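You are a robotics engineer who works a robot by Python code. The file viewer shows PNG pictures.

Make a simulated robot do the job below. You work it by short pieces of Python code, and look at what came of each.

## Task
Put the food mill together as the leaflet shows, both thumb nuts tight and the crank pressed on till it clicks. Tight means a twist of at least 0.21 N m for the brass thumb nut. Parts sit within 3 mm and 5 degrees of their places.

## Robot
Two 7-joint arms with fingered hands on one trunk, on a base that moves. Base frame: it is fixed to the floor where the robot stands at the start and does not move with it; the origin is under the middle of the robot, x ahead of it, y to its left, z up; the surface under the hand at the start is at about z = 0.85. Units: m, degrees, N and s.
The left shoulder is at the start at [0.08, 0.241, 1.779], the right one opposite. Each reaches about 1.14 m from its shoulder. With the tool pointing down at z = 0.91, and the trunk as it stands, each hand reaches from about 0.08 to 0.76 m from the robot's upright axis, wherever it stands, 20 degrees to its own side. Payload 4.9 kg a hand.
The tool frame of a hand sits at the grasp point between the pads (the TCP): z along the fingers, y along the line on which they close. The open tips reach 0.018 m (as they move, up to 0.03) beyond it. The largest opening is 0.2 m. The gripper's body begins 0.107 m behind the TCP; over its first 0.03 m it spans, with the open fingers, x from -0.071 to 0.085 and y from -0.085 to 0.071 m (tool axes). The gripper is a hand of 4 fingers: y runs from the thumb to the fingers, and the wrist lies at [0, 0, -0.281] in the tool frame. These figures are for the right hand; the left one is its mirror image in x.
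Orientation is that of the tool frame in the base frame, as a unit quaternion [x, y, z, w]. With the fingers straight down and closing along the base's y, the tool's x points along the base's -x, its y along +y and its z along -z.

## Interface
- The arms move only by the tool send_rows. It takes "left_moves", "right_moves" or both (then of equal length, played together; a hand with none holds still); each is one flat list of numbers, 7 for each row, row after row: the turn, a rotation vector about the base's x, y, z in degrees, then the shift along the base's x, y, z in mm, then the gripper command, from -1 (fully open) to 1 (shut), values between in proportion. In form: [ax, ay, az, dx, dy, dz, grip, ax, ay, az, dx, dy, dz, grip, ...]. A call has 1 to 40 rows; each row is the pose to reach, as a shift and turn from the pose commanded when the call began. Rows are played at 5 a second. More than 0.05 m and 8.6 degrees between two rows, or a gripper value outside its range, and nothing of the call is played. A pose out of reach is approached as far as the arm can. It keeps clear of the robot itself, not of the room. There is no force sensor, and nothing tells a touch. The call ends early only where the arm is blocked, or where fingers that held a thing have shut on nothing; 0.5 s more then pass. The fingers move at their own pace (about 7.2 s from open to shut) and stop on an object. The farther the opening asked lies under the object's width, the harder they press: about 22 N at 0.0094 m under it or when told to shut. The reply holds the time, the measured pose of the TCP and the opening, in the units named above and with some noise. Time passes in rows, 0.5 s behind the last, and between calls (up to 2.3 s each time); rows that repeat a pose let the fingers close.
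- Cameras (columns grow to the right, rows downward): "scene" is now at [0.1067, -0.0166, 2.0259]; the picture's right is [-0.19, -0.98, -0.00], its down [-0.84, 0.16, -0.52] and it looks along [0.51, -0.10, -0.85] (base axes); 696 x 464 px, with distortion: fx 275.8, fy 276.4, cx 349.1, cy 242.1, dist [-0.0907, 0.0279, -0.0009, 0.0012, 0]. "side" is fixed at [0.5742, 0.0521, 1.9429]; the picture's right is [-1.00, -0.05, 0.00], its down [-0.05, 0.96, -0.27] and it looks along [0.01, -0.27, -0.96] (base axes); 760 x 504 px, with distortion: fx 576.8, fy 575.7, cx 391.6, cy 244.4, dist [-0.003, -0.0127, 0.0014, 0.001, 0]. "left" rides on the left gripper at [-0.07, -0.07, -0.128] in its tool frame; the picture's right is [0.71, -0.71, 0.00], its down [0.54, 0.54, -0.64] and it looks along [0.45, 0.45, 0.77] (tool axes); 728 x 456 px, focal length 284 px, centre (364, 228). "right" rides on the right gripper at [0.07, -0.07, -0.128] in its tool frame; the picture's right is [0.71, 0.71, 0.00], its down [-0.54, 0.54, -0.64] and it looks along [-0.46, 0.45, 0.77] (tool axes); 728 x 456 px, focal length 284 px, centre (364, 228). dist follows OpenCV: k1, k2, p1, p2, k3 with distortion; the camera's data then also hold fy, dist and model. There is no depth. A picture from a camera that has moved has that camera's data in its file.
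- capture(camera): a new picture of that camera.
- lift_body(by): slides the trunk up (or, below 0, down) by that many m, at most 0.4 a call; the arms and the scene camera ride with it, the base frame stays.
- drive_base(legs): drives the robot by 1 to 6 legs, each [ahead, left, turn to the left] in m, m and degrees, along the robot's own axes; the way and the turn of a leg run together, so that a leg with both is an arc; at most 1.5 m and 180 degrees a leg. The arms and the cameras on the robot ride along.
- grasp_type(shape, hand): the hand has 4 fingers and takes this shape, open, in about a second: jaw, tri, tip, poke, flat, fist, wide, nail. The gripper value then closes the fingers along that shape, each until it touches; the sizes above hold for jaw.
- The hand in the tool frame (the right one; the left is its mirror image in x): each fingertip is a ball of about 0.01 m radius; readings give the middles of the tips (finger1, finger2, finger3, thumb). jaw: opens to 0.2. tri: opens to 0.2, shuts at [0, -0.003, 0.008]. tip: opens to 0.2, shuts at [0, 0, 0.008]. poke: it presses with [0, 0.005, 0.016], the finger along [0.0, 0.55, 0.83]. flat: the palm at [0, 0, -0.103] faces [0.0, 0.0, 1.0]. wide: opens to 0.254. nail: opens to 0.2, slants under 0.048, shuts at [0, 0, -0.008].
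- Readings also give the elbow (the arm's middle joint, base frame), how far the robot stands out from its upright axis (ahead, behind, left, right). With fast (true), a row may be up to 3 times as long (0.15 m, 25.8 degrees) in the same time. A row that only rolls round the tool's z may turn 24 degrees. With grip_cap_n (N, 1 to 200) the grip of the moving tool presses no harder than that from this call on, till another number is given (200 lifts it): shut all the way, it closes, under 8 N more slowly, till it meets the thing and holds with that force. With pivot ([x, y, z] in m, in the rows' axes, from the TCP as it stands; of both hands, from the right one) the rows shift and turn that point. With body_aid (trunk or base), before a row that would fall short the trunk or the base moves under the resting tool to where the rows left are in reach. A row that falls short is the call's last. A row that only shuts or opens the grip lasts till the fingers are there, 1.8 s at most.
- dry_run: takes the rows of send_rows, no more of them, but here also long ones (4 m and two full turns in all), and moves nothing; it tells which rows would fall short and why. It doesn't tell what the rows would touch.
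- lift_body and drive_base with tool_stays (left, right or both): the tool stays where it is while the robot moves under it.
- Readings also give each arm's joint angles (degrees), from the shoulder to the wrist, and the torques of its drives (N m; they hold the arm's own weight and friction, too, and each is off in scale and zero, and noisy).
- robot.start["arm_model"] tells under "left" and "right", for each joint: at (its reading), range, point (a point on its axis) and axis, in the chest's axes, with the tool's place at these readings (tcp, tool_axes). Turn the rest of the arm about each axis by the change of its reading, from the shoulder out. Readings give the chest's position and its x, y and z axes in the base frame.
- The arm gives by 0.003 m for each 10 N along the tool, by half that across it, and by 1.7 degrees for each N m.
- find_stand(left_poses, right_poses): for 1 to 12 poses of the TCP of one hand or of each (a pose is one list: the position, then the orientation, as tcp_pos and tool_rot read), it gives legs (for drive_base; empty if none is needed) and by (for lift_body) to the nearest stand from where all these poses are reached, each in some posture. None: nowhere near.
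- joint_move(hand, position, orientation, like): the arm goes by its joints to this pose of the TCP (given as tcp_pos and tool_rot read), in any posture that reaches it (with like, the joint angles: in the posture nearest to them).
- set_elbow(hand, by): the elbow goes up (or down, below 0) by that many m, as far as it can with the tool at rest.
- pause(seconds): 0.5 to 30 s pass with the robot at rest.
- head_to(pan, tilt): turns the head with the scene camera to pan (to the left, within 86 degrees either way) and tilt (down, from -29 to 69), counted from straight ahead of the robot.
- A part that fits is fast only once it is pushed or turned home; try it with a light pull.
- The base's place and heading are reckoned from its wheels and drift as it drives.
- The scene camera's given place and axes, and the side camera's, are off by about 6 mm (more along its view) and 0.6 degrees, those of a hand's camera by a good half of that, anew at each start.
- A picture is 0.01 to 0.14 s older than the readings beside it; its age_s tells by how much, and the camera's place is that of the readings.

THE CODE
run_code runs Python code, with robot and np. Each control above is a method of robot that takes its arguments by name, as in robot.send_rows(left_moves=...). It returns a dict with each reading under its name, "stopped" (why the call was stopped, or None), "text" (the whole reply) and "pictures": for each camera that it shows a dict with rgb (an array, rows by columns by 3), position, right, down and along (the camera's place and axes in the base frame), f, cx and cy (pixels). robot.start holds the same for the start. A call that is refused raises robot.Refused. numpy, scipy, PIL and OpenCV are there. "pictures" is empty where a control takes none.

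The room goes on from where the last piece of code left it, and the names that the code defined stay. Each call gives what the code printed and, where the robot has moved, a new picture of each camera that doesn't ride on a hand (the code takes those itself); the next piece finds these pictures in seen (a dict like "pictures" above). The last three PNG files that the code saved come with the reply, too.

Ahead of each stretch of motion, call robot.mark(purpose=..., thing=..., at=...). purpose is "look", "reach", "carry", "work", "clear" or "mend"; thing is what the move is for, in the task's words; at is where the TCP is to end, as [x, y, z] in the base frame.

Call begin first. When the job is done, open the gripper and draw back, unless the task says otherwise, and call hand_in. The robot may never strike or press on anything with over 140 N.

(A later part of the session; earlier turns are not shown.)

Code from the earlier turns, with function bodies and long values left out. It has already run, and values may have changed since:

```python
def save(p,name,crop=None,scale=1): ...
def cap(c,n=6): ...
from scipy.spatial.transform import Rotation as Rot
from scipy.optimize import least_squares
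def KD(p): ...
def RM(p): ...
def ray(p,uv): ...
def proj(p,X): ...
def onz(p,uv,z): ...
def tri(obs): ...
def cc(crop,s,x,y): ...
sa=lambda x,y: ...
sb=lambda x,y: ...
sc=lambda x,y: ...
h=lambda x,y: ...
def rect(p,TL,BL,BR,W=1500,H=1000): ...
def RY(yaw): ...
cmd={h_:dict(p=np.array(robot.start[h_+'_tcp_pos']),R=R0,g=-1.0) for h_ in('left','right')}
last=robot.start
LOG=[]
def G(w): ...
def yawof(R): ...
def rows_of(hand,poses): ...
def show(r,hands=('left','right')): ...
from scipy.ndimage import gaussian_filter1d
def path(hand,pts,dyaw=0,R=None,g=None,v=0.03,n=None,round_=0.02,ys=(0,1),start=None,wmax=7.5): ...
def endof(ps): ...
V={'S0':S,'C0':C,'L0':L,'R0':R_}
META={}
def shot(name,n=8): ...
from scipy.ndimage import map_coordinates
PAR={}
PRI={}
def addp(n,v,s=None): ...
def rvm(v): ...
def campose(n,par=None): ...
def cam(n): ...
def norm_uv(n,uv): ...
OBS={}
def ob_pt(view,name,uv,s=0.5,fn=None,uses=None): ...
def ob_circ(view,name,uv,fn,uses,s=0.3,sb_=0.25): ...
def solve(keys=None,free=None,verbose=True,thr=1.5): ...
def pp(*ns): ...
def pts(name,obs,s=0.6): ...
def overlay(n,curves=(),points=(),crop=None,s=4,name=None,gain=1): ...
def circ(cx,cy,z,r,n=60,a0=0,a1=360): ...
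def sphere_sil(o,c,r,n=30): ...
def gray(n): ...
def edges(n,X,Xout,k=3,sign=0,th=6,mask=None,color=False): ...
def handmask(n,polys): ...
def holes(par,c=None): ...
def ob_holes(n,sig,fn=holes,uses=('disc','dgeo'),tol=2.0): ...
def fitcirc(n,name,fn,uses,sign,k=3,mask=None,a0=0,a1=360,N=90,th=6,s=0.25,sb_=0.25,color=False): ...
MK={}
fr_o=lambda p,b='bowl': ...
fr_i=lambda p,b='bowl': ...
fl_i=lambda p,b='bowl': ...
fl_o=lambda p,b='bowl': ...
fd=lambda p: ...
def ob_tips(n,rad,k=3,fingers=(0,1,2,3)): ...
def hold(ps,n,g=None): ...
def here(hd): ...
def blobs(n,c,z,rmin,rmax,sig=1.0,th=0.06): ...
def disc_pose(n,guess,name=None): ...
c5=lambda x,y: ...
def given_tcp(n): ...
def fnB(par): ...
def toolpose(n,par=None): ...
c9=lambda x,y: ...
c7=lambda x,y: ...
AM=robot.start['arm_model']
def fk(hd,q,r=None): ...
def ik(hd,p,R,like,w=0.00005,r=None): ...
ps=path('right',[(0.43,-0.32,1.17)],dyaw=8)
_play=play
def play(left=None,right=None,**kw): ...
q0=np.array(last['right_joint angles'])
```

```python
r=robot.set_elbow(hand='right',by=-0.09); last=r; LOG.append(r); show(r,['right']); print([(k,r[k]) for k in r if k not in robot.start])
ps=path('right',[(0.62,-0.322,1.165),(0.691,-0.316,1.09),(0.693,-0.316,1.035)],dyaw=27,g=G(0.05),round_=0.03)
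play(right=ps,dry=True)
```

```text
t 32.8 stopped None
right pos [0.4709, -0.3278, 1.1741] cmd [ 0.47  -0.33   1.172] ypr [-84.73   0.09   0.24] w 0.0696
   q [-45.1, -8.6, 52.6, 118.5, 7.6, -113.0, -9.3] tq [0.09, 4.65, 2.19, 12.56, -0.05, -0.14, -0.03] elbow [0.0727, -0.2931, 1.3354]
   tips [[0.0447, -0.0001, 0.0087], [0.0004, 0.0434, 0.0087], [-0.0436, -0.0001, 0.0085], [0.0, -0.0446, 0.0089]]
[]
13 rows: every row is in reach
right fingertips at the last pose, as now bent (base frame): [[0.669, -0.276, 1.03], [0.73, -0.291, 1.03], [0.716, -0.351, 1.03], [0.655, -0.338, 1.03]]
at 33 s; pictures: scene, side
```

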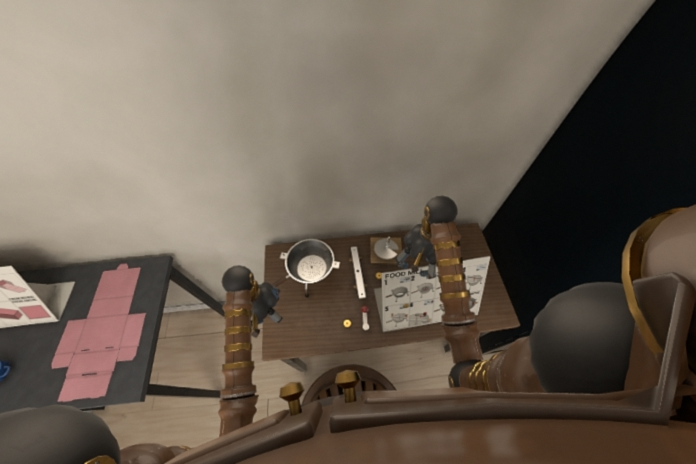

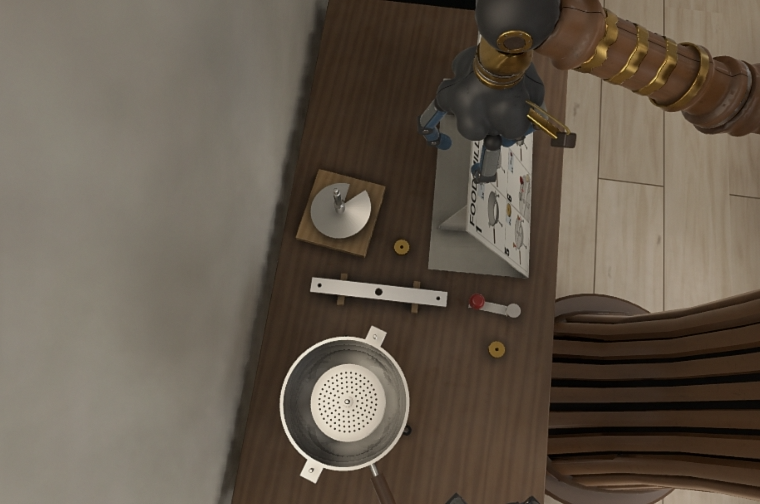

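```python
q0=np.array(last['right_joint angles']); print(fk('right',q0)[0])
for tgt in([0.54,-0.326,1.18],[0.60,-0.322,1.18],[0.66,-0.318,1.16],[0.69,-0.315,1.12]):
  for like in([5,5,5,110,0,-110,-30],[-15,5,25,110,0,-110,-30]):
    q1,e=ik('right',np.array(tgt),RY(-68),np.array(like,float)); print(tgt,q1.round(0),round(e,4))
    for s in np.linspace(0,1,6)[1:]:
        a,b,J=fk('right',q0+(q1-q0)*s); print('    ',a.round(3),'tilt',np.degrees(np.arccos(min(1,-b[2,2]))).round(0),'elbow',J[3].round(2))
```

```text
[ 0.4658 -0.3256  1.1771]
[0.54, -0.326, 1.18] [   6.    4.    5.  109.   -0. -113.  -33.] 0.0
     [ 0.471 -0.311  1.168] tilt 2.0 elbow [ 0.08 -0.27  1.33]
     [ 0.484 -0.302  1.165] tilt 2.0 elbow [ 0.09 -0.26  1.33]
     [ 0.501 -0.301  1.167] tilt 2.0 elbow [ 0.11 -0.25  1.33]
     [ 0.521 -0.309  1.172] tilt 2.0 elbow [ 0.13 -0.24  1.33]
     [ 0.54  -0.326  1.18 ] tilt 0.0 elbow [ 0.15 -0.25  1.34]
[0.54, -0.326, 1.18] [ -13.    5.   26.  109.   -2. -113.  -35.] 0.0
     [ 0.474 -0.317  1.171] tilt 1.0 elbow [ 0.08 -0.27  1.33]
     [ 0.487 -0.313  1.168] tilt 1.0 elbow [ 0.1  -0.26  1.33]
     [ 0.502 -0.312  1.169] tilt 1.0 elbow [ 0.11 -0.25  1.33]
     [ 0.521 -0.316  1.173] tilt 1.0 elbow [ 0.13 -0.24  1.33]
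     [ 0.54  -0.326  1.18 ] tilt 0.0 elbow [ 0.15 -0.24  1.34]
[0.6, -0.322, 1.18] [   5.   12.    5.  100.   -1. -111.  -32.] 0.0
     [ 0.481 -0.301  1.163] tilt 3.0 elbow [ 0.09 -0.26  1.33]
     [ 0.505 -0.286  1.158] tilt 4.0 elbow [ 0.11 -0.25  1.33]
     [ 0.536 -0.283  1.161] tilt 4.0 elbow [ 0.14 -0.24  1.34]
     [ 0.569 -0.295  1.169] tilt 3.0 elbow [ 0.18 -0.24  1.34]
     [ 0.6   -0.322  1.18 ] tilt 0.0 elbow [ 0.21 -0.25  1.35]
[0.6, -0.322, 1.18] [ -12.   12.   24.  100.   -5. -111.  -36.] 0.0
     [ 0.483 -0.311  1.165] tilt 2.0 elbow [ 0.09 -0.27  1.33]
     [ 0.507 -0.301  1.16 ] tilt 2.0 elbow [ 0.12 -0.25  1.33]
     [ 0.536 -0.299  1.161] tilt 2.0 elbow [ 0.15 -0.23  1.34]
     [ 0.567 -0.306  1.168] tilt 2.0 elbow [ 0.18 -0.23  1.34]
     [ 0.6   -0.322  1.18 ] tilt 0.0 elbow [ 0.21 -0.23  1.35]
[0.66, -0.318, 1.16] [   5.   18.    4.   87.   -1. -106.  -31.] 0.0
     [ 0.491 -0.292  1.153] tilt 4.0 elbow [ 0.1  -0.26  1.33]
     [ 0.528 -0.269  1.142] tilt 5.0 elbow [ 0.13 -0.24  1.33]
     [ 0.572 -0.264  1.142] tilt 5.0 elbow [ 0.17 -0.23  1.34]
     [ 0.618 -0.279  1.149] tilt 4.0 elbow [ 0.22 -0.24  1.35]
     [ 0.66  -0.318  1.16 ] tilt 0.0 elbow [ 0.26 -0.26  1.37]
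[0.66, -0.318, 1.16] [ -10.   19.   23.   87.   -8. -105.  -36.] 0.0
     [ 0.493 -0.305  1.155] tilt 2.0 elbow [ 0.1  -0.26  1.33]
     [ 0.528 -0.29   1.143] tilt 4.0 elbow [ 0.14 -0.24  1.33]
     [ 0.57  -0.286  1.14 ] tilt 4.0 elbow [ 0.18 -0.22  1.34]
     [ 0.615 -0.294  1.146] tilt 2.0 elbow [ 0.22 -0.22  1.35]
     [ 0.66  -0.318  1.16 ] tilt 0.0 elbow [ 0.26 -0.22  1.37]
[0.69, -0.315, 1.12] [  4.  22.   4.  77.  -1. -99. -30.] 0.0
     [ 0.497 -0.287  1.142] tilt 4.0 elbow [ 0.1  -0.26  1.33]
     [ 0.54  -0.261  1.122] tilt 6.0 elbow [ 0.14 -0.23  1.34]
     [ 0.591 -0.253  1.114] tilt 6.0 elbow [ 0.19 -0.22  1.34]
     [ 0.644 -0.27   1.115] tilt 4.0 elbow [ 0.24 -0.23  1.36]
     [ 0.69  -0.315  1.12 ] tilt 0.0 elbow [ 0.28 -0.26  1.38]
[0.69, -0.315, 1.12] [ -8.  23.  22.  77.  -8. -98. -36.] 0.0
     [ 0.499 -0.302  1.144] tilt 3.0 elbow [ 0.1  -0.26  1.33]
     [ 0.54  -0.285  1.122] tilt 4.0 elbow [ 0.14 -0.23  1.34]
     [ 0.588 -0.278  1.112] tilt 4.0 elbow [ 0.19 -0.22  1.35]
     [ 0.639 -0.288  1.111] tilt 3.0 elbow [ 0.24 -0.21  1.36]
     [ 0.69  -0.315  1.12 ] tilt 0.0 elbow [ 0.29 -0.22  1.38]
at 33 s; pictures: none, as the robot has not moved
```

```python
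robot.mark(purpose='reach',thing='blade',at=[0.693,-0.314,0.952])
r=robot.joint_move(hand='right',position=[0.60,-0.322,1.18],orientation=[float(x) for x in RY(-68).as_quat()],like=[5,12,5,100,-1,-111,-32]); last=r; LOG.append(r)
cmd['right'].update(p=np.array([0.60,-0.322,1.18]),R=RY(-68)); show(r,['right'])
assert r['stopped'] is None and r['right_joint angles'][1]>0
r=play(right=path('right',[(0.685,-0.315,1.11),(0.693,-0.314,1.035)],dyaw=10,g=G(0.05),round_=0.025))
shot('R3')
overlay('R3',[],[PAR[k] for k in('shTip','shSh','hubTop','bladeHi','bladeLo','blk1','blk2','blk3','nutF','brC','brF')],None,2,'a.png');
```

```text
t 36.2 stopped None
right pos [0.6, -0.3207, 1.1794] cmd [ 0.6   -0.322  1.18 ] ypr [-68.08   0.06   0.32] w 0.0696
   q [2.3, 10.9, 7.7, 101.0, -1.2, -111.8, -32.2] tq [0.0, 19.74, -0.18, 13.35, -0.06, 0.01, 0.02] elbow [0.2069, -0.2504, 1.3458]
   tips [[0.0447, -0.0001, 0.0087], [0.0004, 0.0434, 0.0087], [-0.0436, -0.0001, 0.0085], [0.0, -0.0446, 0.0089]]
t 38.3 stopped None
right pos [0.6935, -0.313, 1.0335] cmd [ 0.693 -0.314  1.035] ypr [-57.9   -0.01   0.26] w 0.0491
   q [5.4, 21.7, 2.2, 65.4, -0.8, -87.0, -39.5] tq [-0.14, 25.75, 0.06, 13.02, 0.03, -0.06, -0.01] elbow [0.2842, -0.263, 1.3783]
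   tips [[0.0353, -0.0002, 0.0078], [-0.0005, 0.0354, 0.0078], [-0.0352, 0.0003, 0.0077], [0.0003, -0.0337, 0.0084]]
at 38 s; pictures: scene, side, a.png
```

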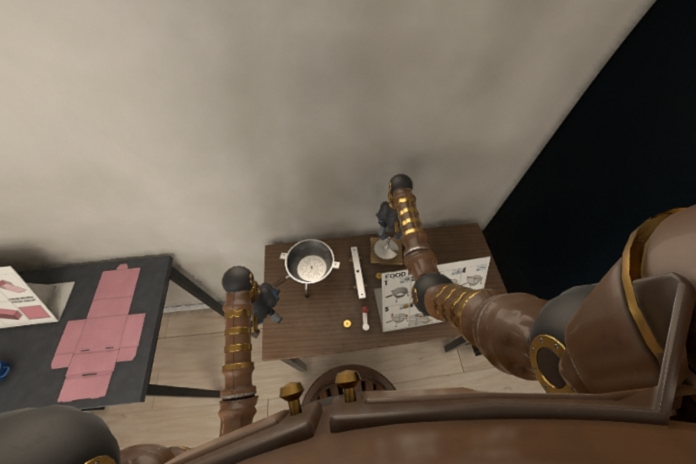

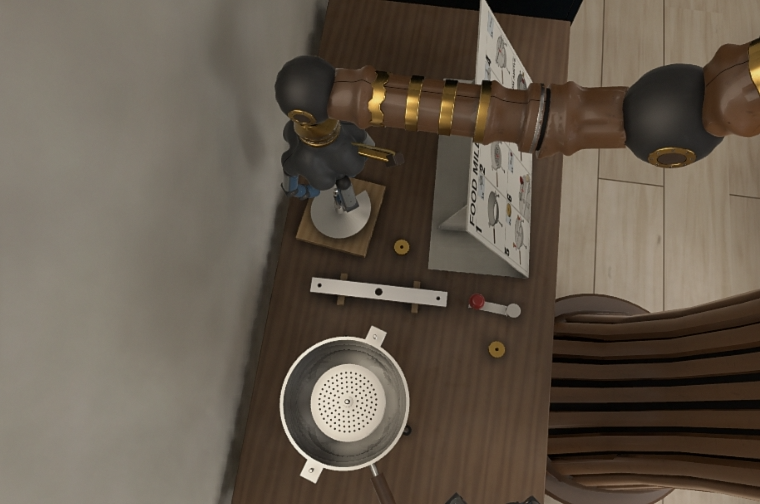

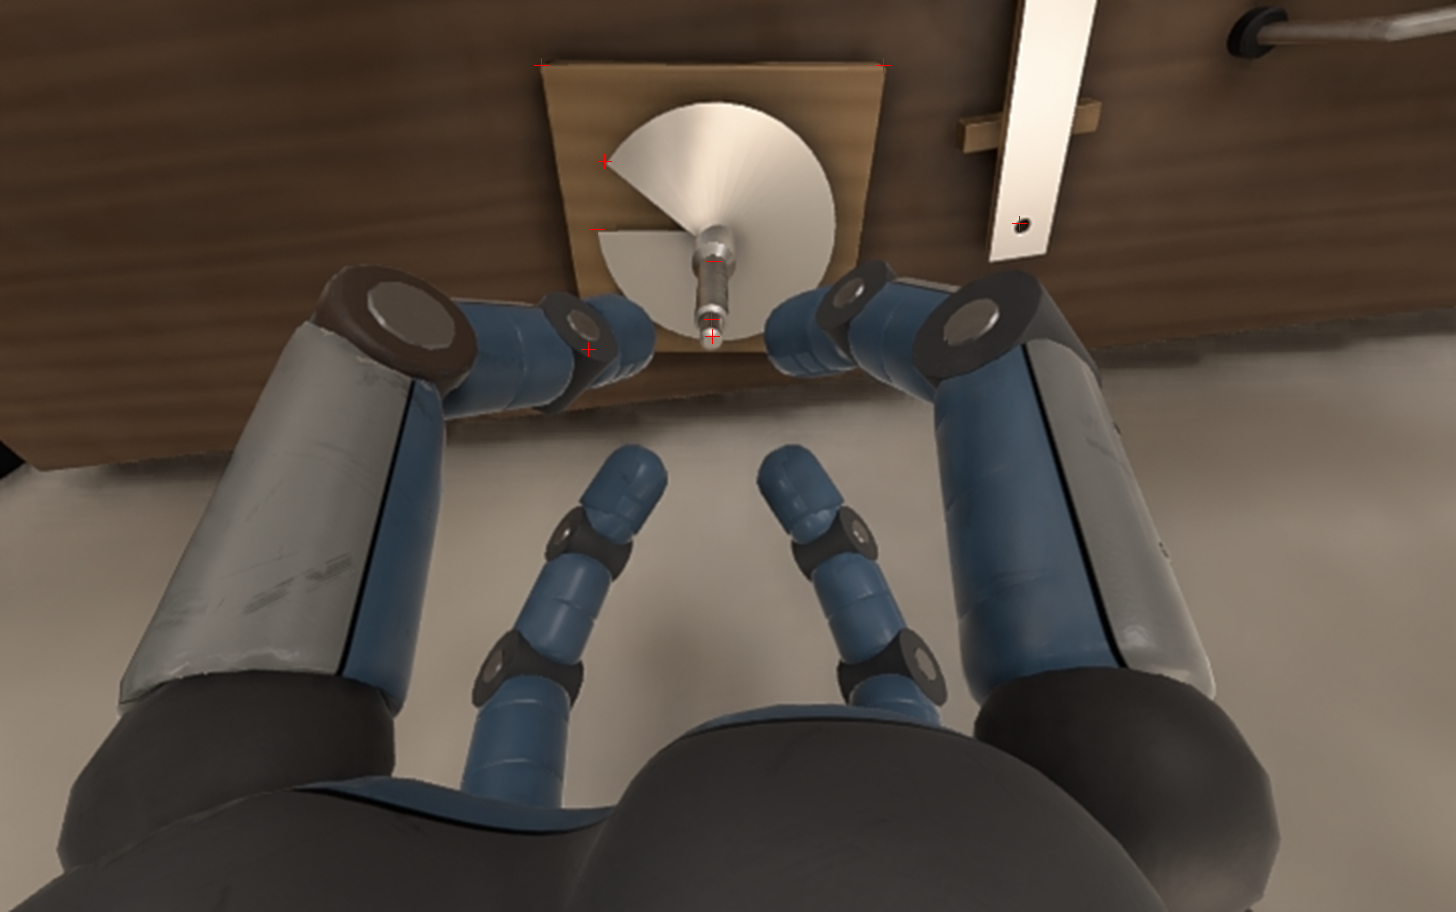

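```python
save(V['R3'],'a.png',(290,40,430,185),9)
save(V['R3'],'b.png',(470,30,560,140),10)
```

```text
at 38 s; pictures: a.png, b.png
```

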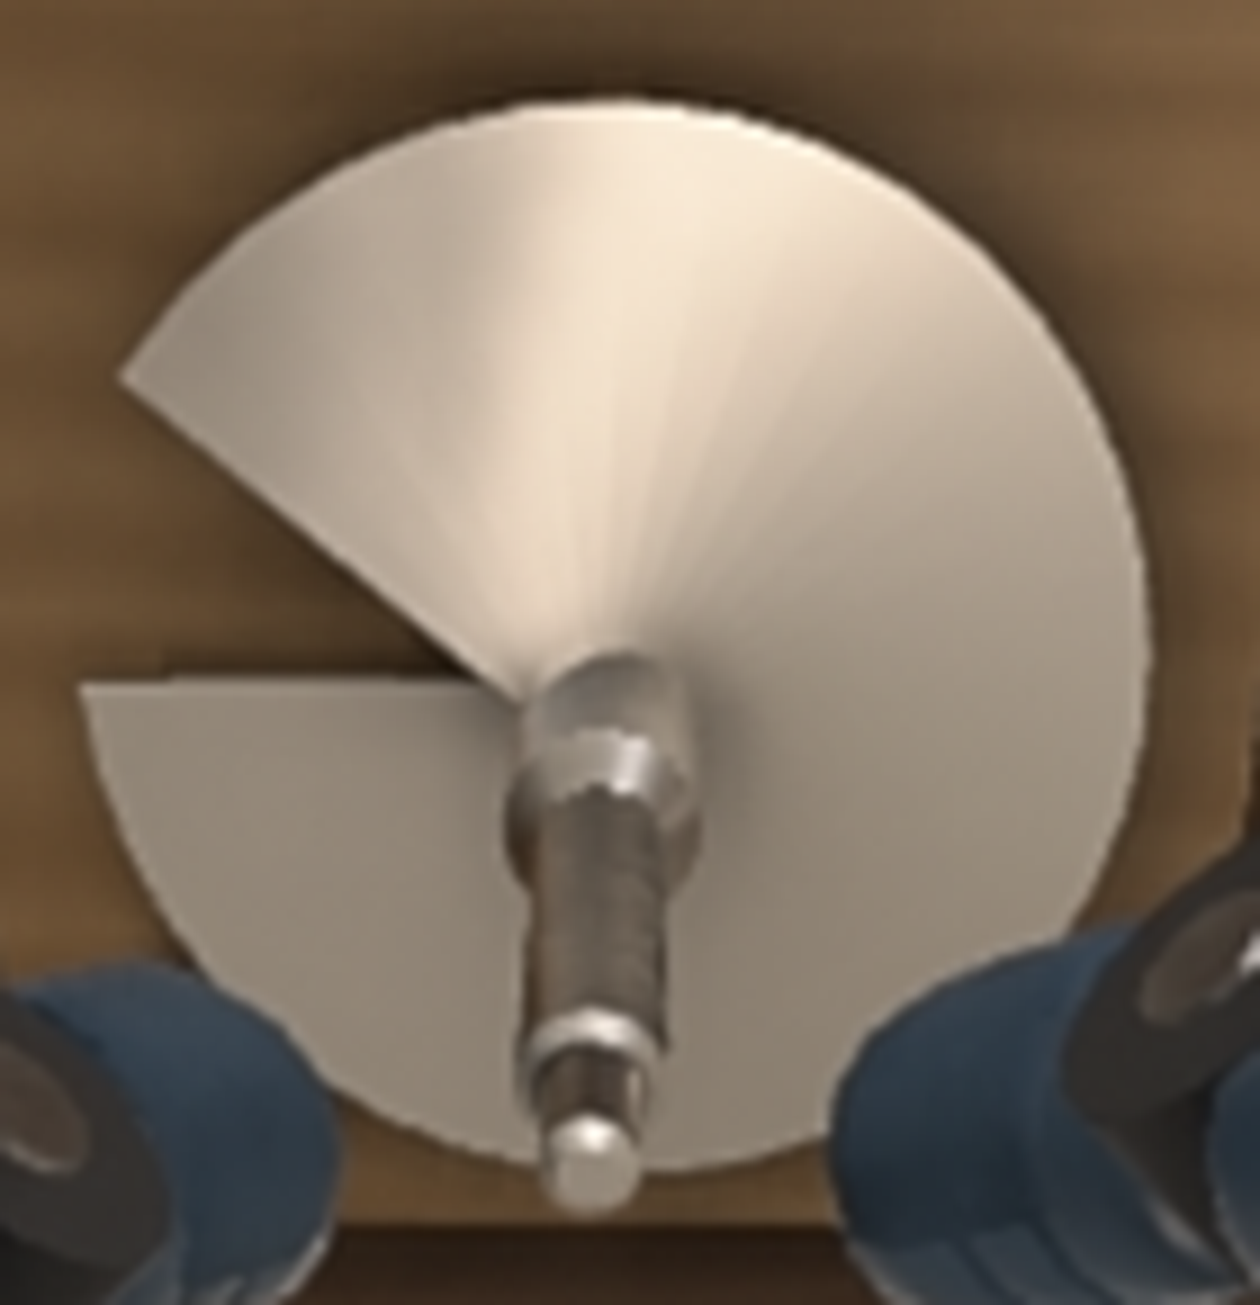

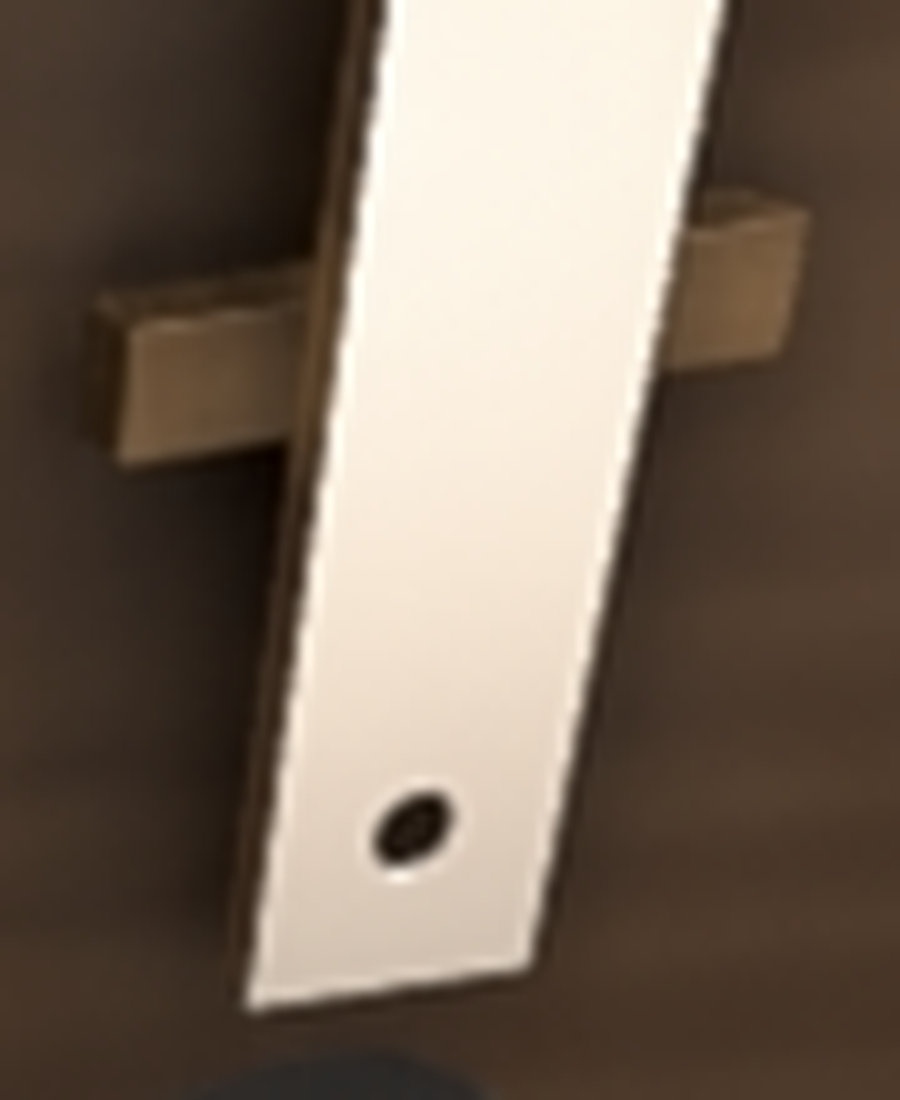

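```python
def fitcurve(n,name,fn,uses,out,sign=0,k=3,mask=None,th=5,s=0.25,sb_=0.25,neff=12,chan=None):
    """fn(par)->points along a smooth curve; out: a point (or points) on its outer side... given as offsets"""
    p=cam(n);X=fn(PAR);a=proj(p,X);b=proj(p,X+out(X)*0.001); t=np.gradient(a,axis=0); nn=np.c_[t[:,1],-t[:,0]]; nn/=np.linalg.norm(nn,axis=1)[:,None]; nn*=np.sign(((b-a)*nn).sum(1))[:,None]
    rgb=V[n]['rgb'].astype(float); g=rgb.mean(2) if chan is None else rgb@np.array(chan,float); ss=np.arange(-k-1,k+1.01,0.1)
    Q=a[:,None,:]+ss[None,:,None]*nn[:,None,:]; PR=map_coordinates(g,[Q[...,1],Q[...,0]],order=3,mode='nearest'); J=[];E=[]
    for j,(u,w,pr) in enumerate(zip(a,nn,PR)):
        if not(3<u[0]<g.shape[1]-4 and 3<u[1]<g.shape[0]-4): continue
        if mask is not None and mask[int(round(u[1])),int(round(u[0]))]: continue
        d=gaussian_filter1d(pr,5,order=1,mode='nearest')*10; d=np.abs(d) if sign==0 else d*sign
        i=10+np.argmax(d[10:-10])
        if d[i]>th and 10<i<len(ss)-11: J.append(j);E.append(u+w*ss[i])
    if len(J)<4: OBS.pop((n,name),None); return len(J)
    x=norm_uv(n,E)[:,:2]; W=nn[J]; f=V[n]['f']; N=len(J); se=s*np.sqrt(max(N/neff,1))
    def res(par,o,Rc):
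        Y=(fn(par)[J]-o)@Rc; e=((Y[:,:2]/Y[:,2:]-x)*W).sum(1)*f; bb=e.sum()/se**2/(N/se**2+1/sb_**2); return np.r_[(e-bb)/se,bb/sb_]
    OBS[(n,name)]=(n,res,list(uses)); return N
def radial(X):
    d=X-X.mean(0); d[:,2]=0; return d/np.linalg.norm(d,axis=1)[:,None]
def body(e,X):  # e: x,y,z,tiltx,tilty,yaw
    return np.array(X,float)@(rvm([e[3],e[4],0])@rvm([0,0,e[5]])).T+e[:3]
addp('blade',[0.693,-0.3138,0.8635,0,0,np.radians(-103)],np.array([1,1,1e-5,.002,.002,1]))
addp('hel',[0.060,np.radians(321),0.003,0.005,0.02,0.0,0.116,0.101],np.array([1,1,1,.05,.05,.02,1,1]))
def helix(par,b='blade',t=np.linspace(0.01,0.99,120)):
    R,A,z0,a1,a2,a3=par['hel'][:6]; t=np.asarray(t,float); return body(par[b],np.c_[R*np.cos(A*t),R*np.sin(A*t),z0+a1*t+a2*t*t+a3*t**3])
bHi=lambda b:(lambda par:helix(par,b,[1.])[0]); bLo=lambda b:(lambda par:helix(par,b,[0.])[0]); bTip=lambda b:(lambda par:body(par[b],[0,0,par['hel'][6]]))
for k in [k for k in OBS if k[1] in('bladeHi','bladeLo','shTip')]: del OBS[k]
c3=lambda x,y:cc((290,40),9,x,y); c3b=lambda x,y:cc((470,30),10,x,y)
U=['blade','hel']
for v,uv in {'S0':sa(479,201),'R0':c7(454,314),'R1':h(968,212),'L5':c9(247,493),'R3':c3(118,377),'R2':h(778,240)}.items(): ob_pt(v,'bladeHi',uv,0.5,bHi('blade'),U)
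for v,uv in {'S0':sa(400,171),'R0':c7(328,290),'R1':h(976,242),'R3':c3(79,684)}.items(): ob_pt(v,'bladeLo',uv,0.5,bLo('blade'),U)
for v,uv in {'S0':sa(331,204),'R0':c7(389,752),'L5':c9(294,1100),'R3':c3(591,1177)}.items(): ob_pt(v,'shTip',uv,0.5,bTip('blade'),U)
pts('brF',{'R3':c3b(413,829),'R2':h(1063,90)}); pts('brFc1',{'R3':c3b(246,1012),'R2':h(1054,127)}); pts('brFc2',{'R3':c3b(530,968),'R2':h(1095,95)})
pts('blk2',{'R3':h(541,66)}); pts('blk3',{'R3':h(886,68)}); pts('nutF',{'R2':h(807,11)})
MK['R3']=handmask('R3',[[(120,700),(320,265),(400,265),(610,292),(660,330),(640,380),(445,420),(410,720)],[(762,330),(790,292),(880,258),(1040,268),(1215,690),(960,700),(930,400),(780,380)]])
MK['R2']=handmask('R2',[[(790,310),(815,270),(900,230),(1080,245),(1230,700),(970,700),(965,385),(810,360)]])
MK['R1']=handmask('R1',[[(1020,100),(1060,45),(1170,55),(1310,300),(1270,740),(1000,660),(1065,260),(1060,190)]])
MK['L5']|=handmask('L5',[[(170,590),(250,470),(300,480),(200,595)]])
for it in range(3):
    for n in('R3','R2','R1','R0','S7','L5'): print(n,fitcurve(n,'helix',helix,U,radial,-1,[5,3,2][it],MK.get(n),s=0.3),end=' ')
    ob_tips('R3',0.0348); ob_tips('R2',0.044)
    solve()
pp('mR','mL','blade','hel','bowl','discB','brF','brC','brN','nutF','vR3','blk2','blk3')
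overlay('R3',[helix(PAR)]+[body(PAR['blade'],circ(0,0,z,r_,20)) for z,r_ in((PAR['hel'][6],.003),(.101,.006),(.042,.01))],[],(290,40,430,185),8,'a.png');
```

```text
R3 89 R2 67 R1 47 R0 116 S7 120 L5 59 rms 0.42 it 5
  high ('S0', 'blk3') [-1.2  2.1]
  high trL1 [1.8]
  high trL2 [2.8]
  high trR2 [2.1]
R3 87 R2 67 R1 47 R0 116 S7 120 L5 61 rms 0.39 it 5
  high ('S0', 'blk3') [-1.2  2.1]
  high ('S0', 'shTip') [-1.1 -1.8]
  high trL1 [1.8]
  high trL2 [2.8]
  high trR2 [2.1]
R3 84 R2 67 R1 47 R0 116 S7 120 L5 60 rms 0.38 it 4
  high ('S0', 'blk3') [-1.2  2.1]
  high trL1 [1.8]
  high trL2 [2.8]
  high trR2 [2.1]
mR [0.0048 0.0006 0.0021 0.0044 0.0083 0.0042] +- [0.2 0.3 0.4 1.2 1.2 0.7]
mL [ 0.0005  0.0017  0.0047 -0.0022 -0.0019  0.0035] +- [0.2 0.2 0.4 1.  1.  0.8]
blade [ 0.6931 -0.3141  0.8635 -0.0001  0.0005 -1.7992] +- [0.5 0.4 0.  1.7 1.8 7.5]
hel [0.0593 5.6007 0.0013 0.0156 0.0057 0.0063 0.1164 0.101 ] +- [  0.2   9.5   1.    5.2  11.6   7.4   0.7 301.5]
bowl [0.6526 0.0461 0.9841] +- [0.3 0.3 0.5]
discB [ 0.6534  0.0454  0.906   0.0015  0.005  -0.3687] +- [0.4 0.3 0.6 2.3 2.5 1.7]
brF [ 0.7225 -0.1637  0.8711] +- [0.7 0.5 0.9]
brC [ 0.6112 -0.1563  0.8707] +- [0.8 0.6 1.3]
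brN [ 0.4994 -0.1494  0.8697] +- [0.7 1.4 2.3]
nutF [ 0.5711 -0.2468  0.8645] +- [0.5 0.5 0.9]
vR3 [-0.0007 -0.0001 -0.0009 -0.0006 -0.0002  0.0002] +- [0.4 0.4 0.5 1.5 1.6 1.5]
blk2 [ 0.6087 -0.3705  0.8641] +- [0.5 0.7 1.1]
blk3 [ 0.6424 -0.2252  0.8632] +- [0.6 0.5 1.1]
at 38 s; pictures: a.png
```

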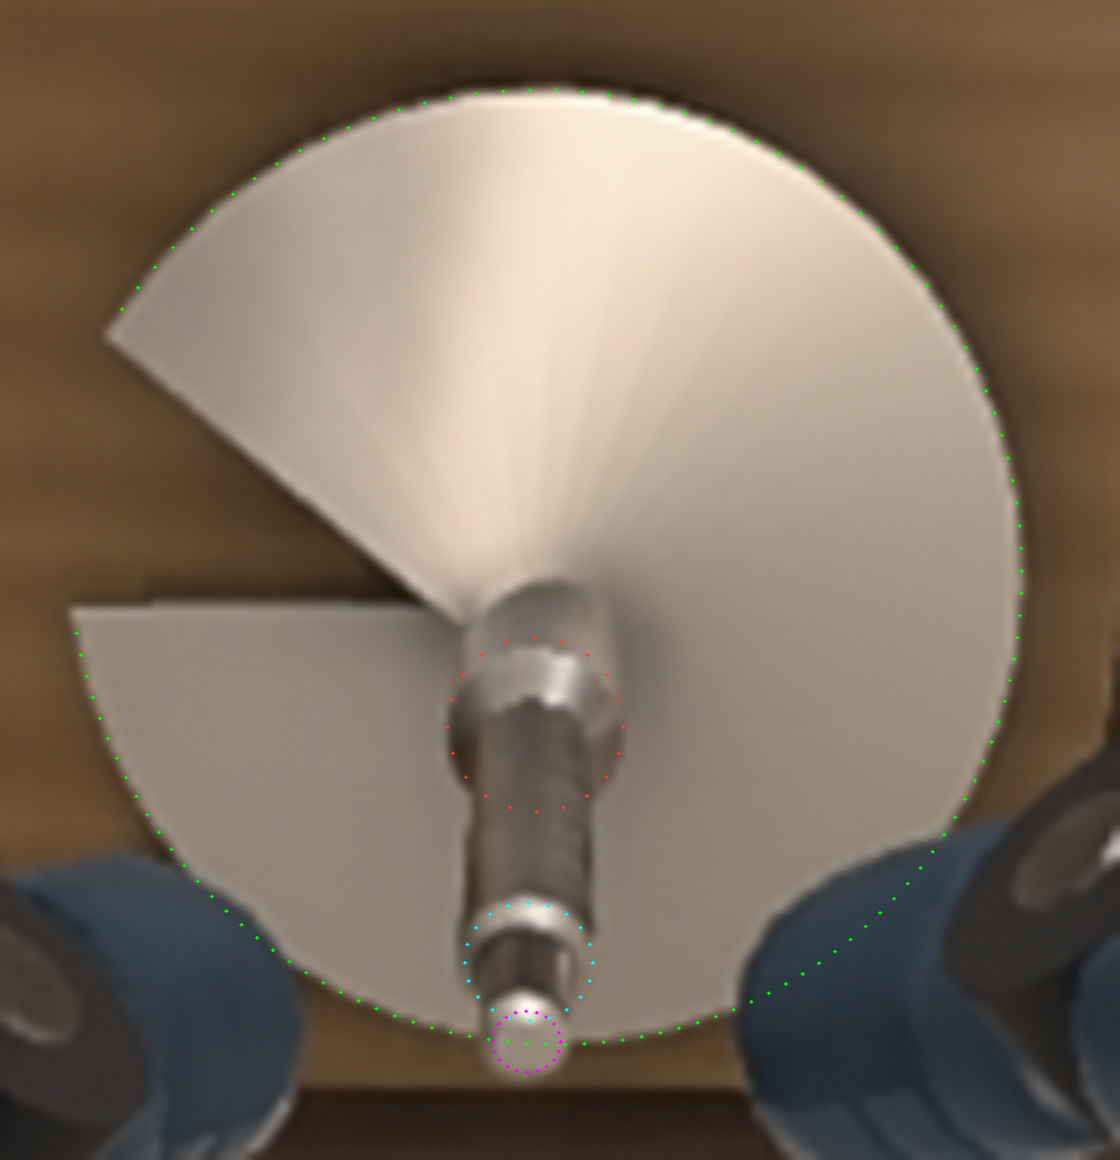

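```python
off=toolpose('R3')[0]-cmd['right']['p']; print(off)
tg=np.array([0.6931,-0.3141,0.936])-off*np.array([0.7,0.7,0.7])
ps=path('right',[tg+[0,0,0.05],tg],g=G(0.032),v=0.02,round_=0.008)
r=play(right=hold(ps,2,1.0),grip_cap_n=200)
shot('R4')
overlay('R4',[helix(PAR)]+[body(PAR['blade'],circ(0,0,z,r_,20)) for z,r_ in((PAR['hel'][6],.003),(.101,.006),(.042,.01))],[],(190,30,520,320),4,'a.png');
print(toolpose('R4')[0])
```

```text
[-0.0001  0.0004 -0.0018]
t 42.1 stopped None
right pos [0.6942, -0.3112, 0.9375] cmd [ 0.6932 -0.3144  0.9373] ypr [-57.9   -0.06   0.1 ] w 0.01
   q [5.6, 27.1, 1.9, 43.2, -1.0, -70.1, -39.0] tq [0.22, 29.71, -0.08, 12.58, 0.2, 0.13, -0.09] elbow [0.3181, -0.2649, 1.3962]
   tips [[0.0117, 0.0008, 0.0077], [-0.0003, 0.0112, 0.0072], [-0.013, 0.0012, 0.0078], [-0.0007, -0.0152, 0.0074]]
[ 0.695  -0.3112  0.9378]
at 42 s; pictures: scene, side, a.png
```

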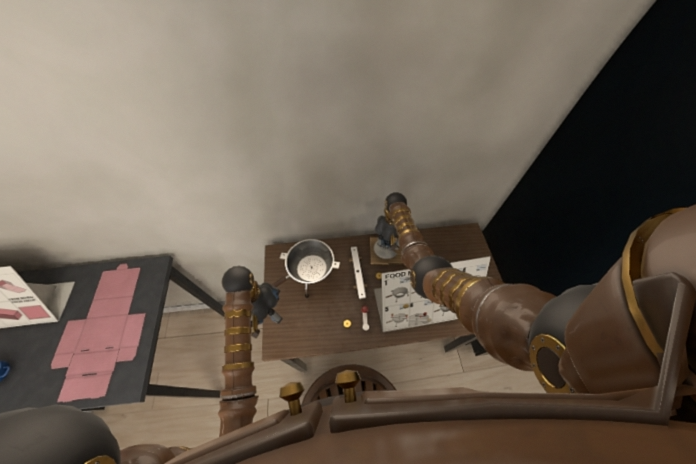

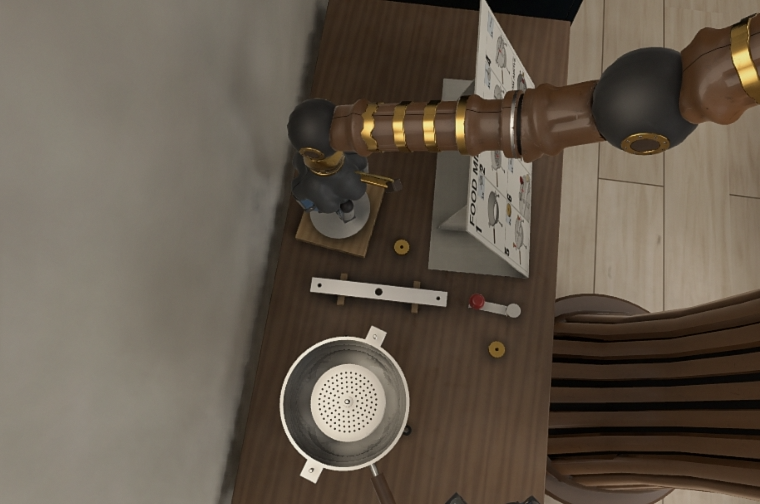

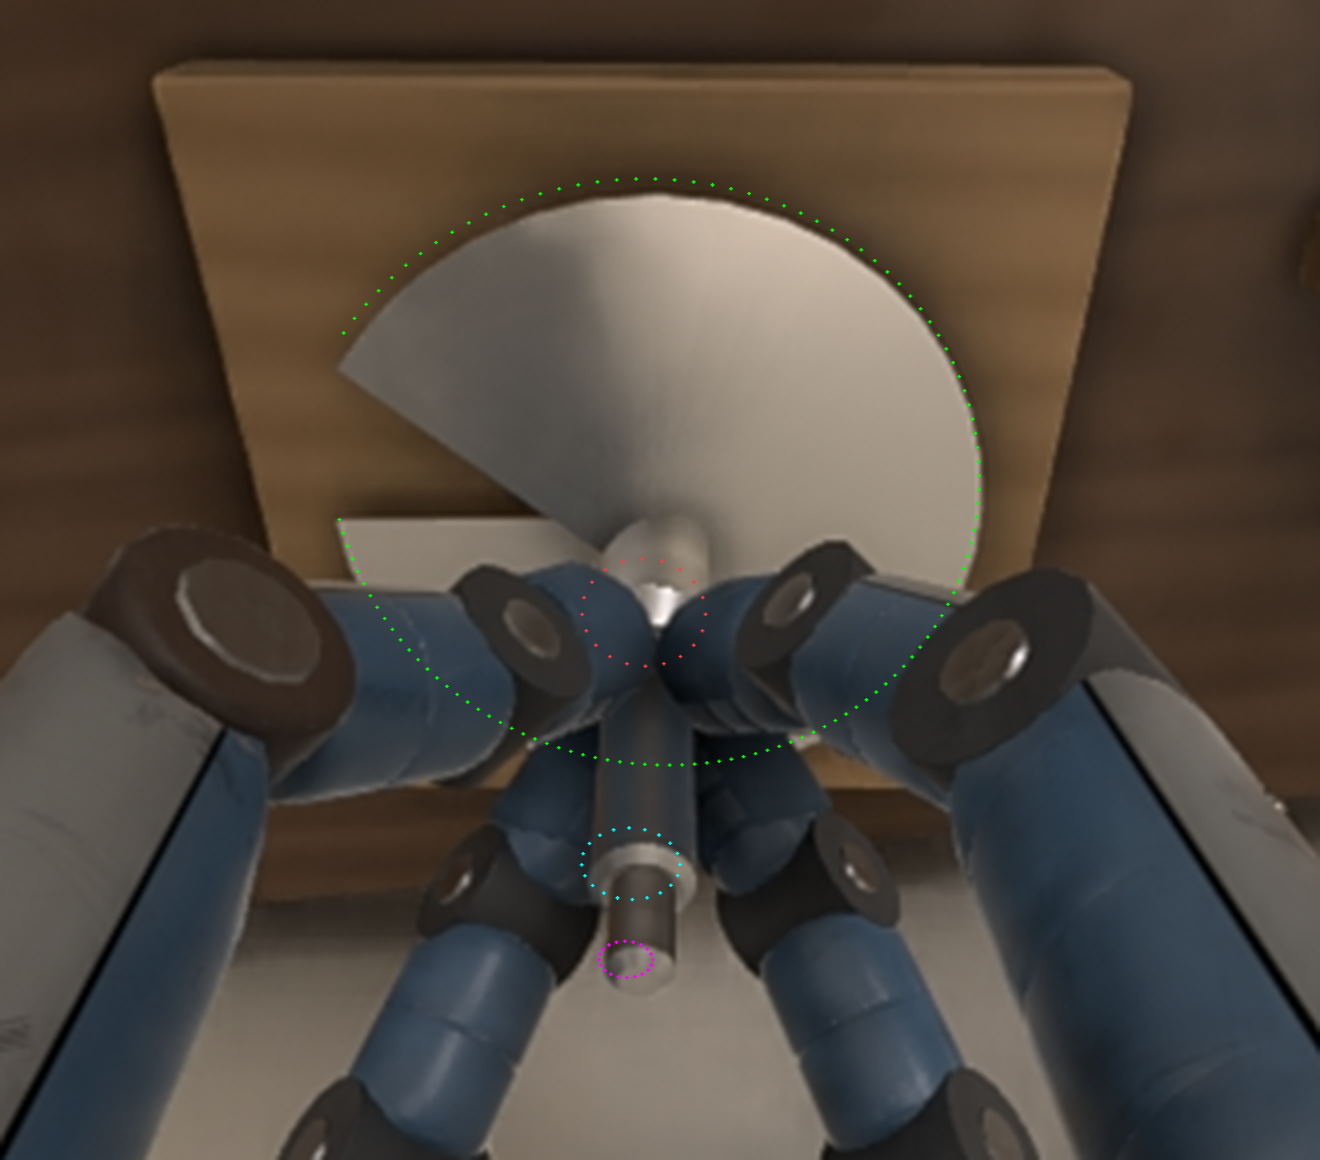

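```python
robot.mark(purpose='carry',thing='blade',at=[0.653,0.045,0.982])
p0=cmd['right']['p']
ps=path('right',[p0+[0,0,0.07],(0.68,-0.21,1.105),(0.653,0.043,1.115),(0.653,0.043,1.05)],dyaw=-9,v=0.028,round_=0.022,ys=(0.2,0.9))
play(right=ps+path('right',[(0.653,0.043,0.975)],start=endof(ps)),dry=True)
r=play(right=ps)
shot('R5');shot('S8')
overlay('R5',[circ(*f(PAR)) for f in(fr_o,fr_i,fl_o)]+[fnB(PAR)],[],None,2,'a.png');
```

```text
28 rows: every row is in reach
right fingertips at the last pose, as now bent (base frame): [[0.649, 0.054, 0.967], [0.663, 0.047, 0.968], [0.659, 0.031, 0.967], [0.639, 0.037, 0.968]]
t 47.9 stopped None
right pos [0.6519, 0.0432, 1.0493] cmd [0.653 0.043 1.05 ] ypr [-67.    -0.13   0.19] w 0.0099
   q [-22.9, 24.6, -5.9, 63.4, 2.5, -87.6, 5.2] tq [0.41, 28.44, 1.12, 14.28, 0.06, 0.04, -0.06] elbow [0.2869, -0.1511, 1.3921]
   tips [[0.0117, 0.0008, 0.0077], [-0.0003, 0.0112, 0.0072], [-0.013, 0.0012, 0.0078], [-0.0007, -0.0152, 0.0074]]
at 48 s; pictures: scene, side, a.png
```

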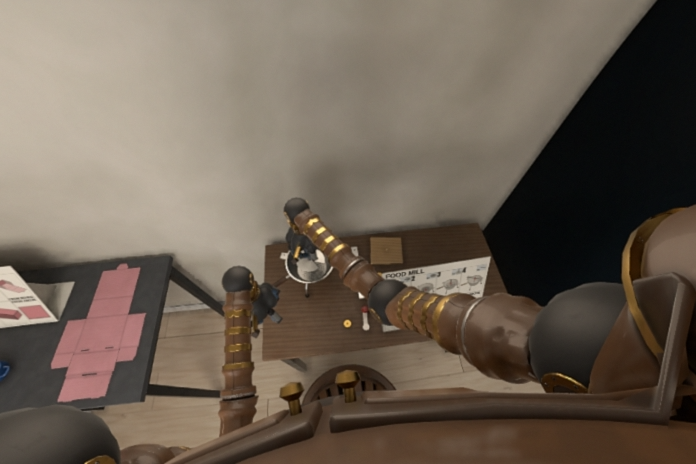

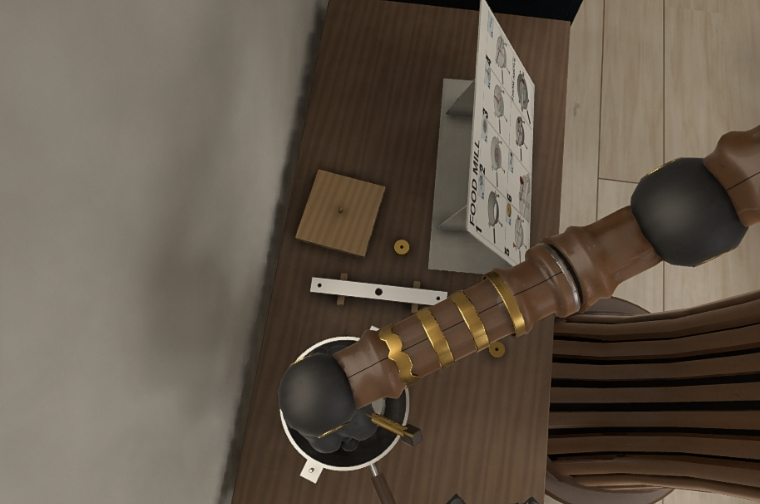

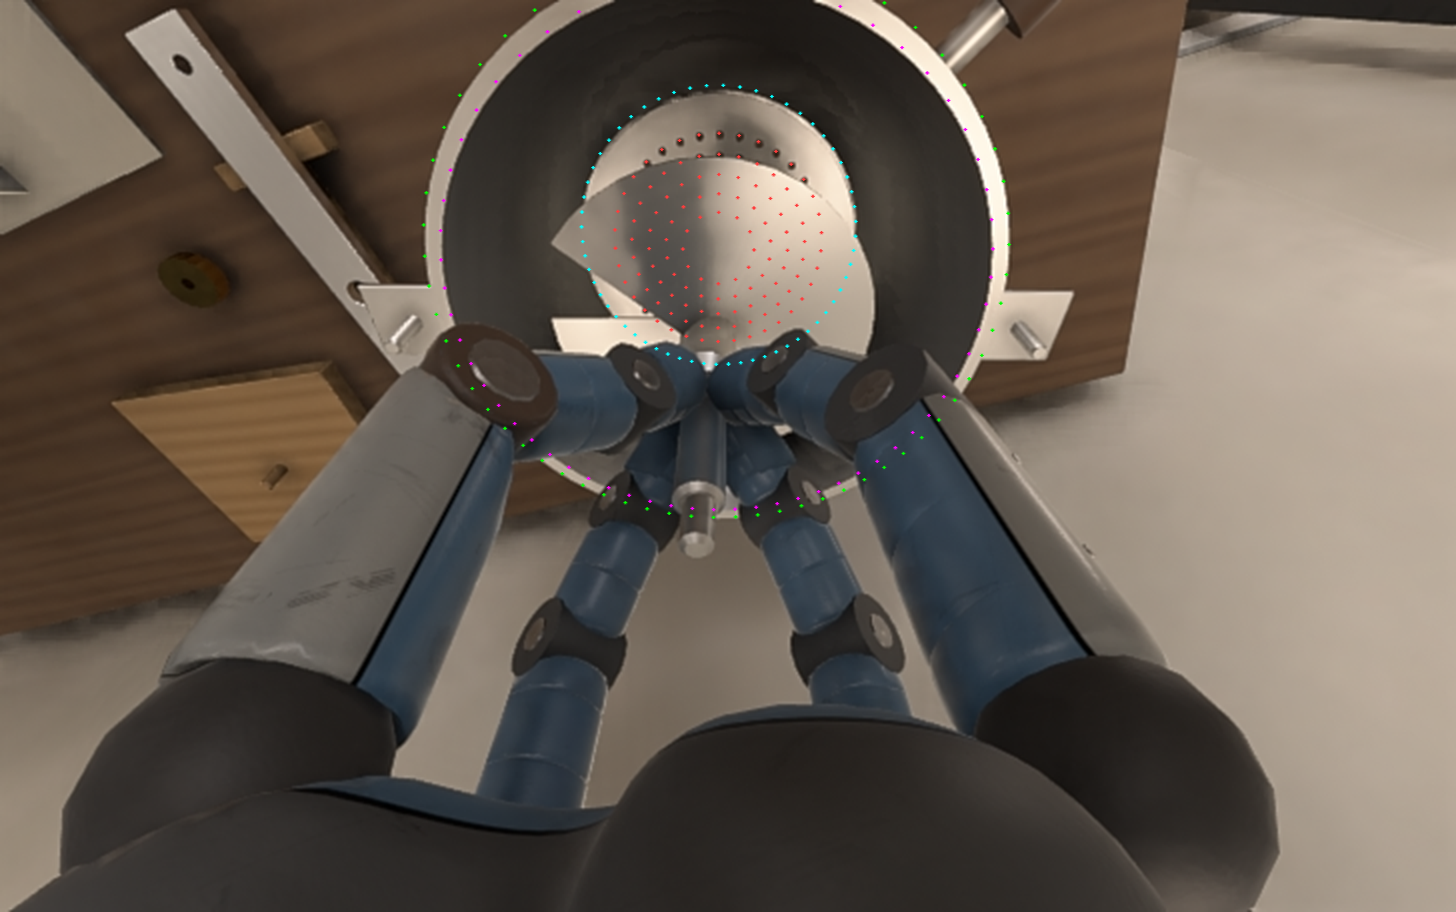

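```python
n='R5'
HR=[[(160,680),(400,370),(440,325),(520,325),(700,340),(800,325),(925,345),(1170,660),(960,740),(855,460),(515,460),(400,745)],[(600,470),(830,470),(910,720),(800,700),(740,520),(680,540),(600,810),(480,790)]]
MK[n]=handmask(n,HR+[[(355,280),(432,280),(450,350),(390,355)],[(1000,288),(1078,288),(1048,362),(980,362)]])
print(fitcirc(n,'rimo',fr_o,['bowl','bgeo'],-1,3,MK.get(n),th=8,sb_=0.6,N=180),fitcirc(n,'rimi',fr_i,['bowl','bgeo'],1,3,MK.get(n),th=8,sb_=0.6,N=180))
ob_holes(n,1.2,fnB,('discB','dgeo'))
pts('brN',{n:h(182,65)}); pts('nutF',{n:h(189,285)}); pts('lugR2',{n:h(358,285)}); pts('lugL2',{n:h(1074,292)}); pts('lugL1',{n:h(1046,360)}); pts('blk2',{n:h(111,404),'R4':cc((190,30),4,152,79)},0.8); pts('blk3',{'R4':cc((190,30),4,1133,87)})
solve(); pp('vR5','vR4','bowl','discB','brN')
save(V[n],'a.png',(265,65,450,290),6)
```

```text
61 79
R5 holes 12 [0.374 0.918]
rms 0.39 it 3
  high ('S0', 'blk3') [-1.4  2. ]
  high trL1 [1.8]
  high trL2 [2.8]
  high trR2 [2.3]
vR5 [-0.0009  0.0004  0.     -0.0022 -0.0018 -0.0003] +- [0.3 0.3 0.4 1.2 1.3 1.1]
vR4 [-0.0008 -0.     -0.0001 -0.0001  0.0004  0.0007] +- [0.4 0.5 0.6 1.7 1.7 1.6]
bowl [0.6529 0.046  0.9842] +- [0.3 0.3 0.5]
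discB [ 0.6537  0.0454  0.9057  0.0019  0.006  -0.3695] +- [0.3 0.3 0.6 2.2 2.4 1.4]
brN [ 0.4995 -0.1496  0.8694] +- [0.6 1.4 2.1]
at 48 s; pictures: a.png
```

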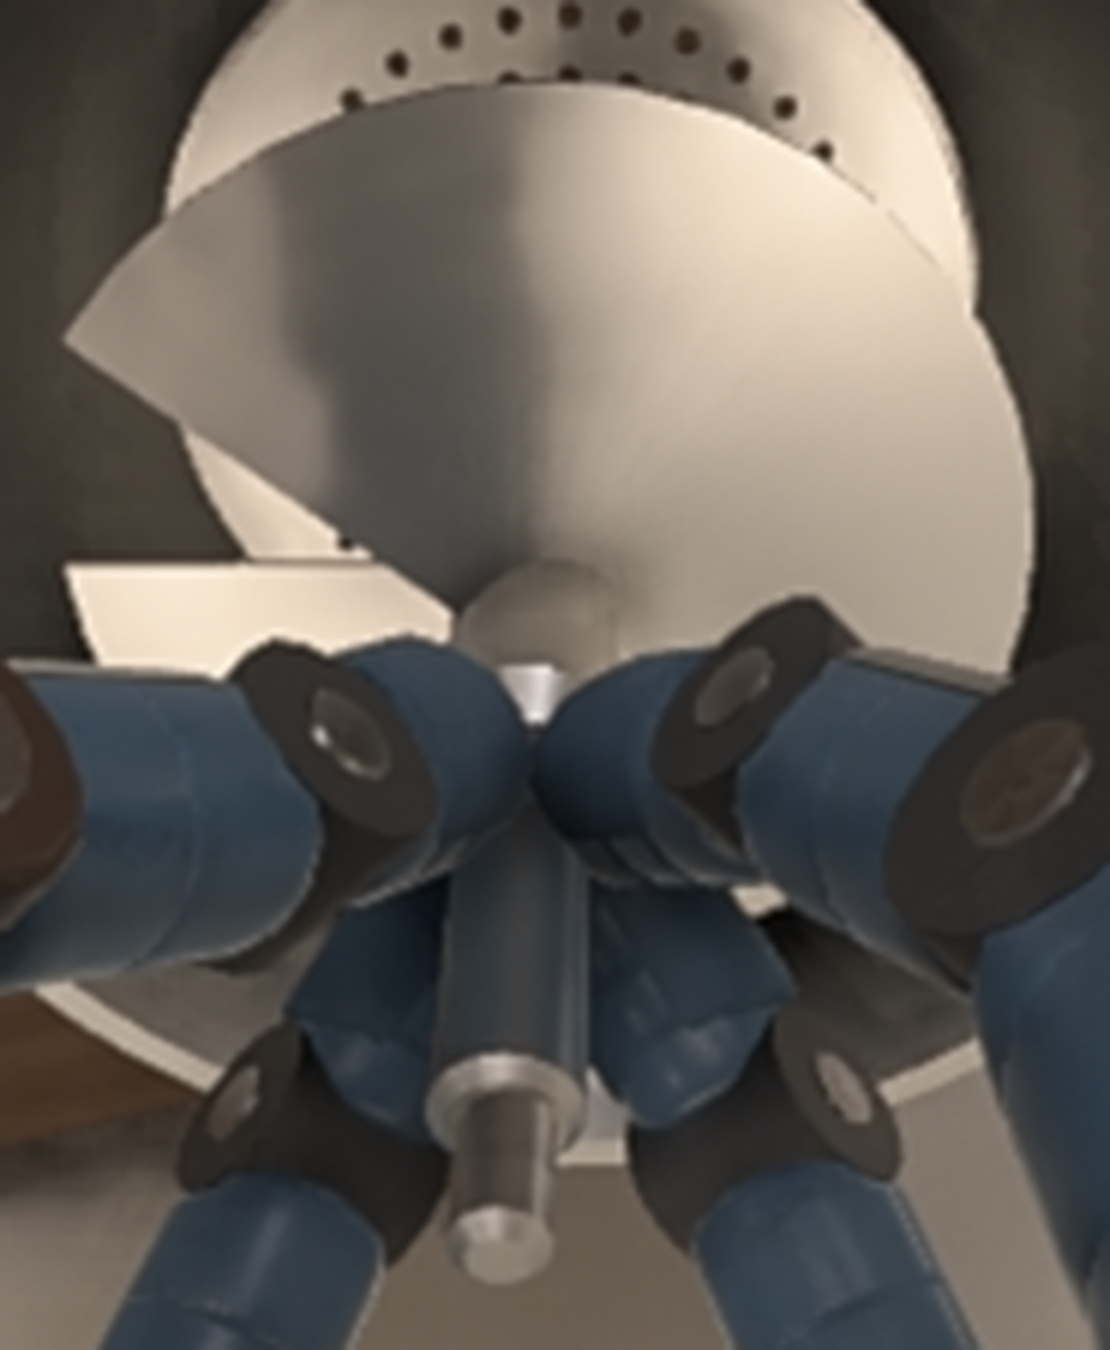

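```python
def blade_fit(n,guess,hi=None,lo=None,tip=None,mask=None):
    b='blade'+n; addp(b,guess); U=[b,'hel']; keys=[]
    for nm,uv,f in(('bladeHi',hi,bHi),('bladeLo',lo,bLo),('shTip',tip,bTip)):
        if uv is not None: ob_pt(n,nm,uv,0.5,f(b),U); keys.append((n,nm))
    PRI[b]=(PAR[b].copy(),np.array([.005,.005,.003,.05,.05,.1]))
    if keys: solve(keys,[b],False)
    for k in(4,2):
        fitcurve(n,'helix',lambda p:helix(p,b),U,radial,0,k,mask,s=0.3); solve(keys+[(n,'helix')],[b],k==2)
    pp(b); print('tilt/yaw deg',np.degrees(PAR[b][3:]).round(2)); return b
c6=lambda x,y:cc((265,65),6,x,y)
tp=toolpose('R5')[0]
b=blade_fit('R5',list(tp+[0,0,-0.0735])+[0,0,np.radians(-112)],c6(62,338),c6(63,565),c6(499,1258),MK['R5'])
print('tcp',tp,'off',tp-cmd['right']['p'],'bore-pin',PAR[b][:3]-PAR['discB'][:3],'tip',bTip(b)(PAR))
overlay('R5',[helix(PAR,b)]+[body(PAR[b],circ(0,0,z,r_,20)) for z,r_ in((PAR['hel'][6],.003),(.101,.006),(.044,.01))],[],(265,65,450,290),5,'a.png');
```

```text
rms 0.6 it 2
bladeR5 [ 0.6514  0.0425  0.9781  0.0013 -0.0149 -1.9584] +- [0.2 0.1 0.6 3.7 6.3 5.3]
tilt/yaw deg [   0.07   -0.85 -112.21]
tcp [0.6513 0.0443 1.0498] off [-0.0017  0.0013 -0.0002] bore-pin [-0.0023 -0.0028  0.0724] tip [0.6497 0.0424 1.0943]
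at 48 s; pictures: a.png
```

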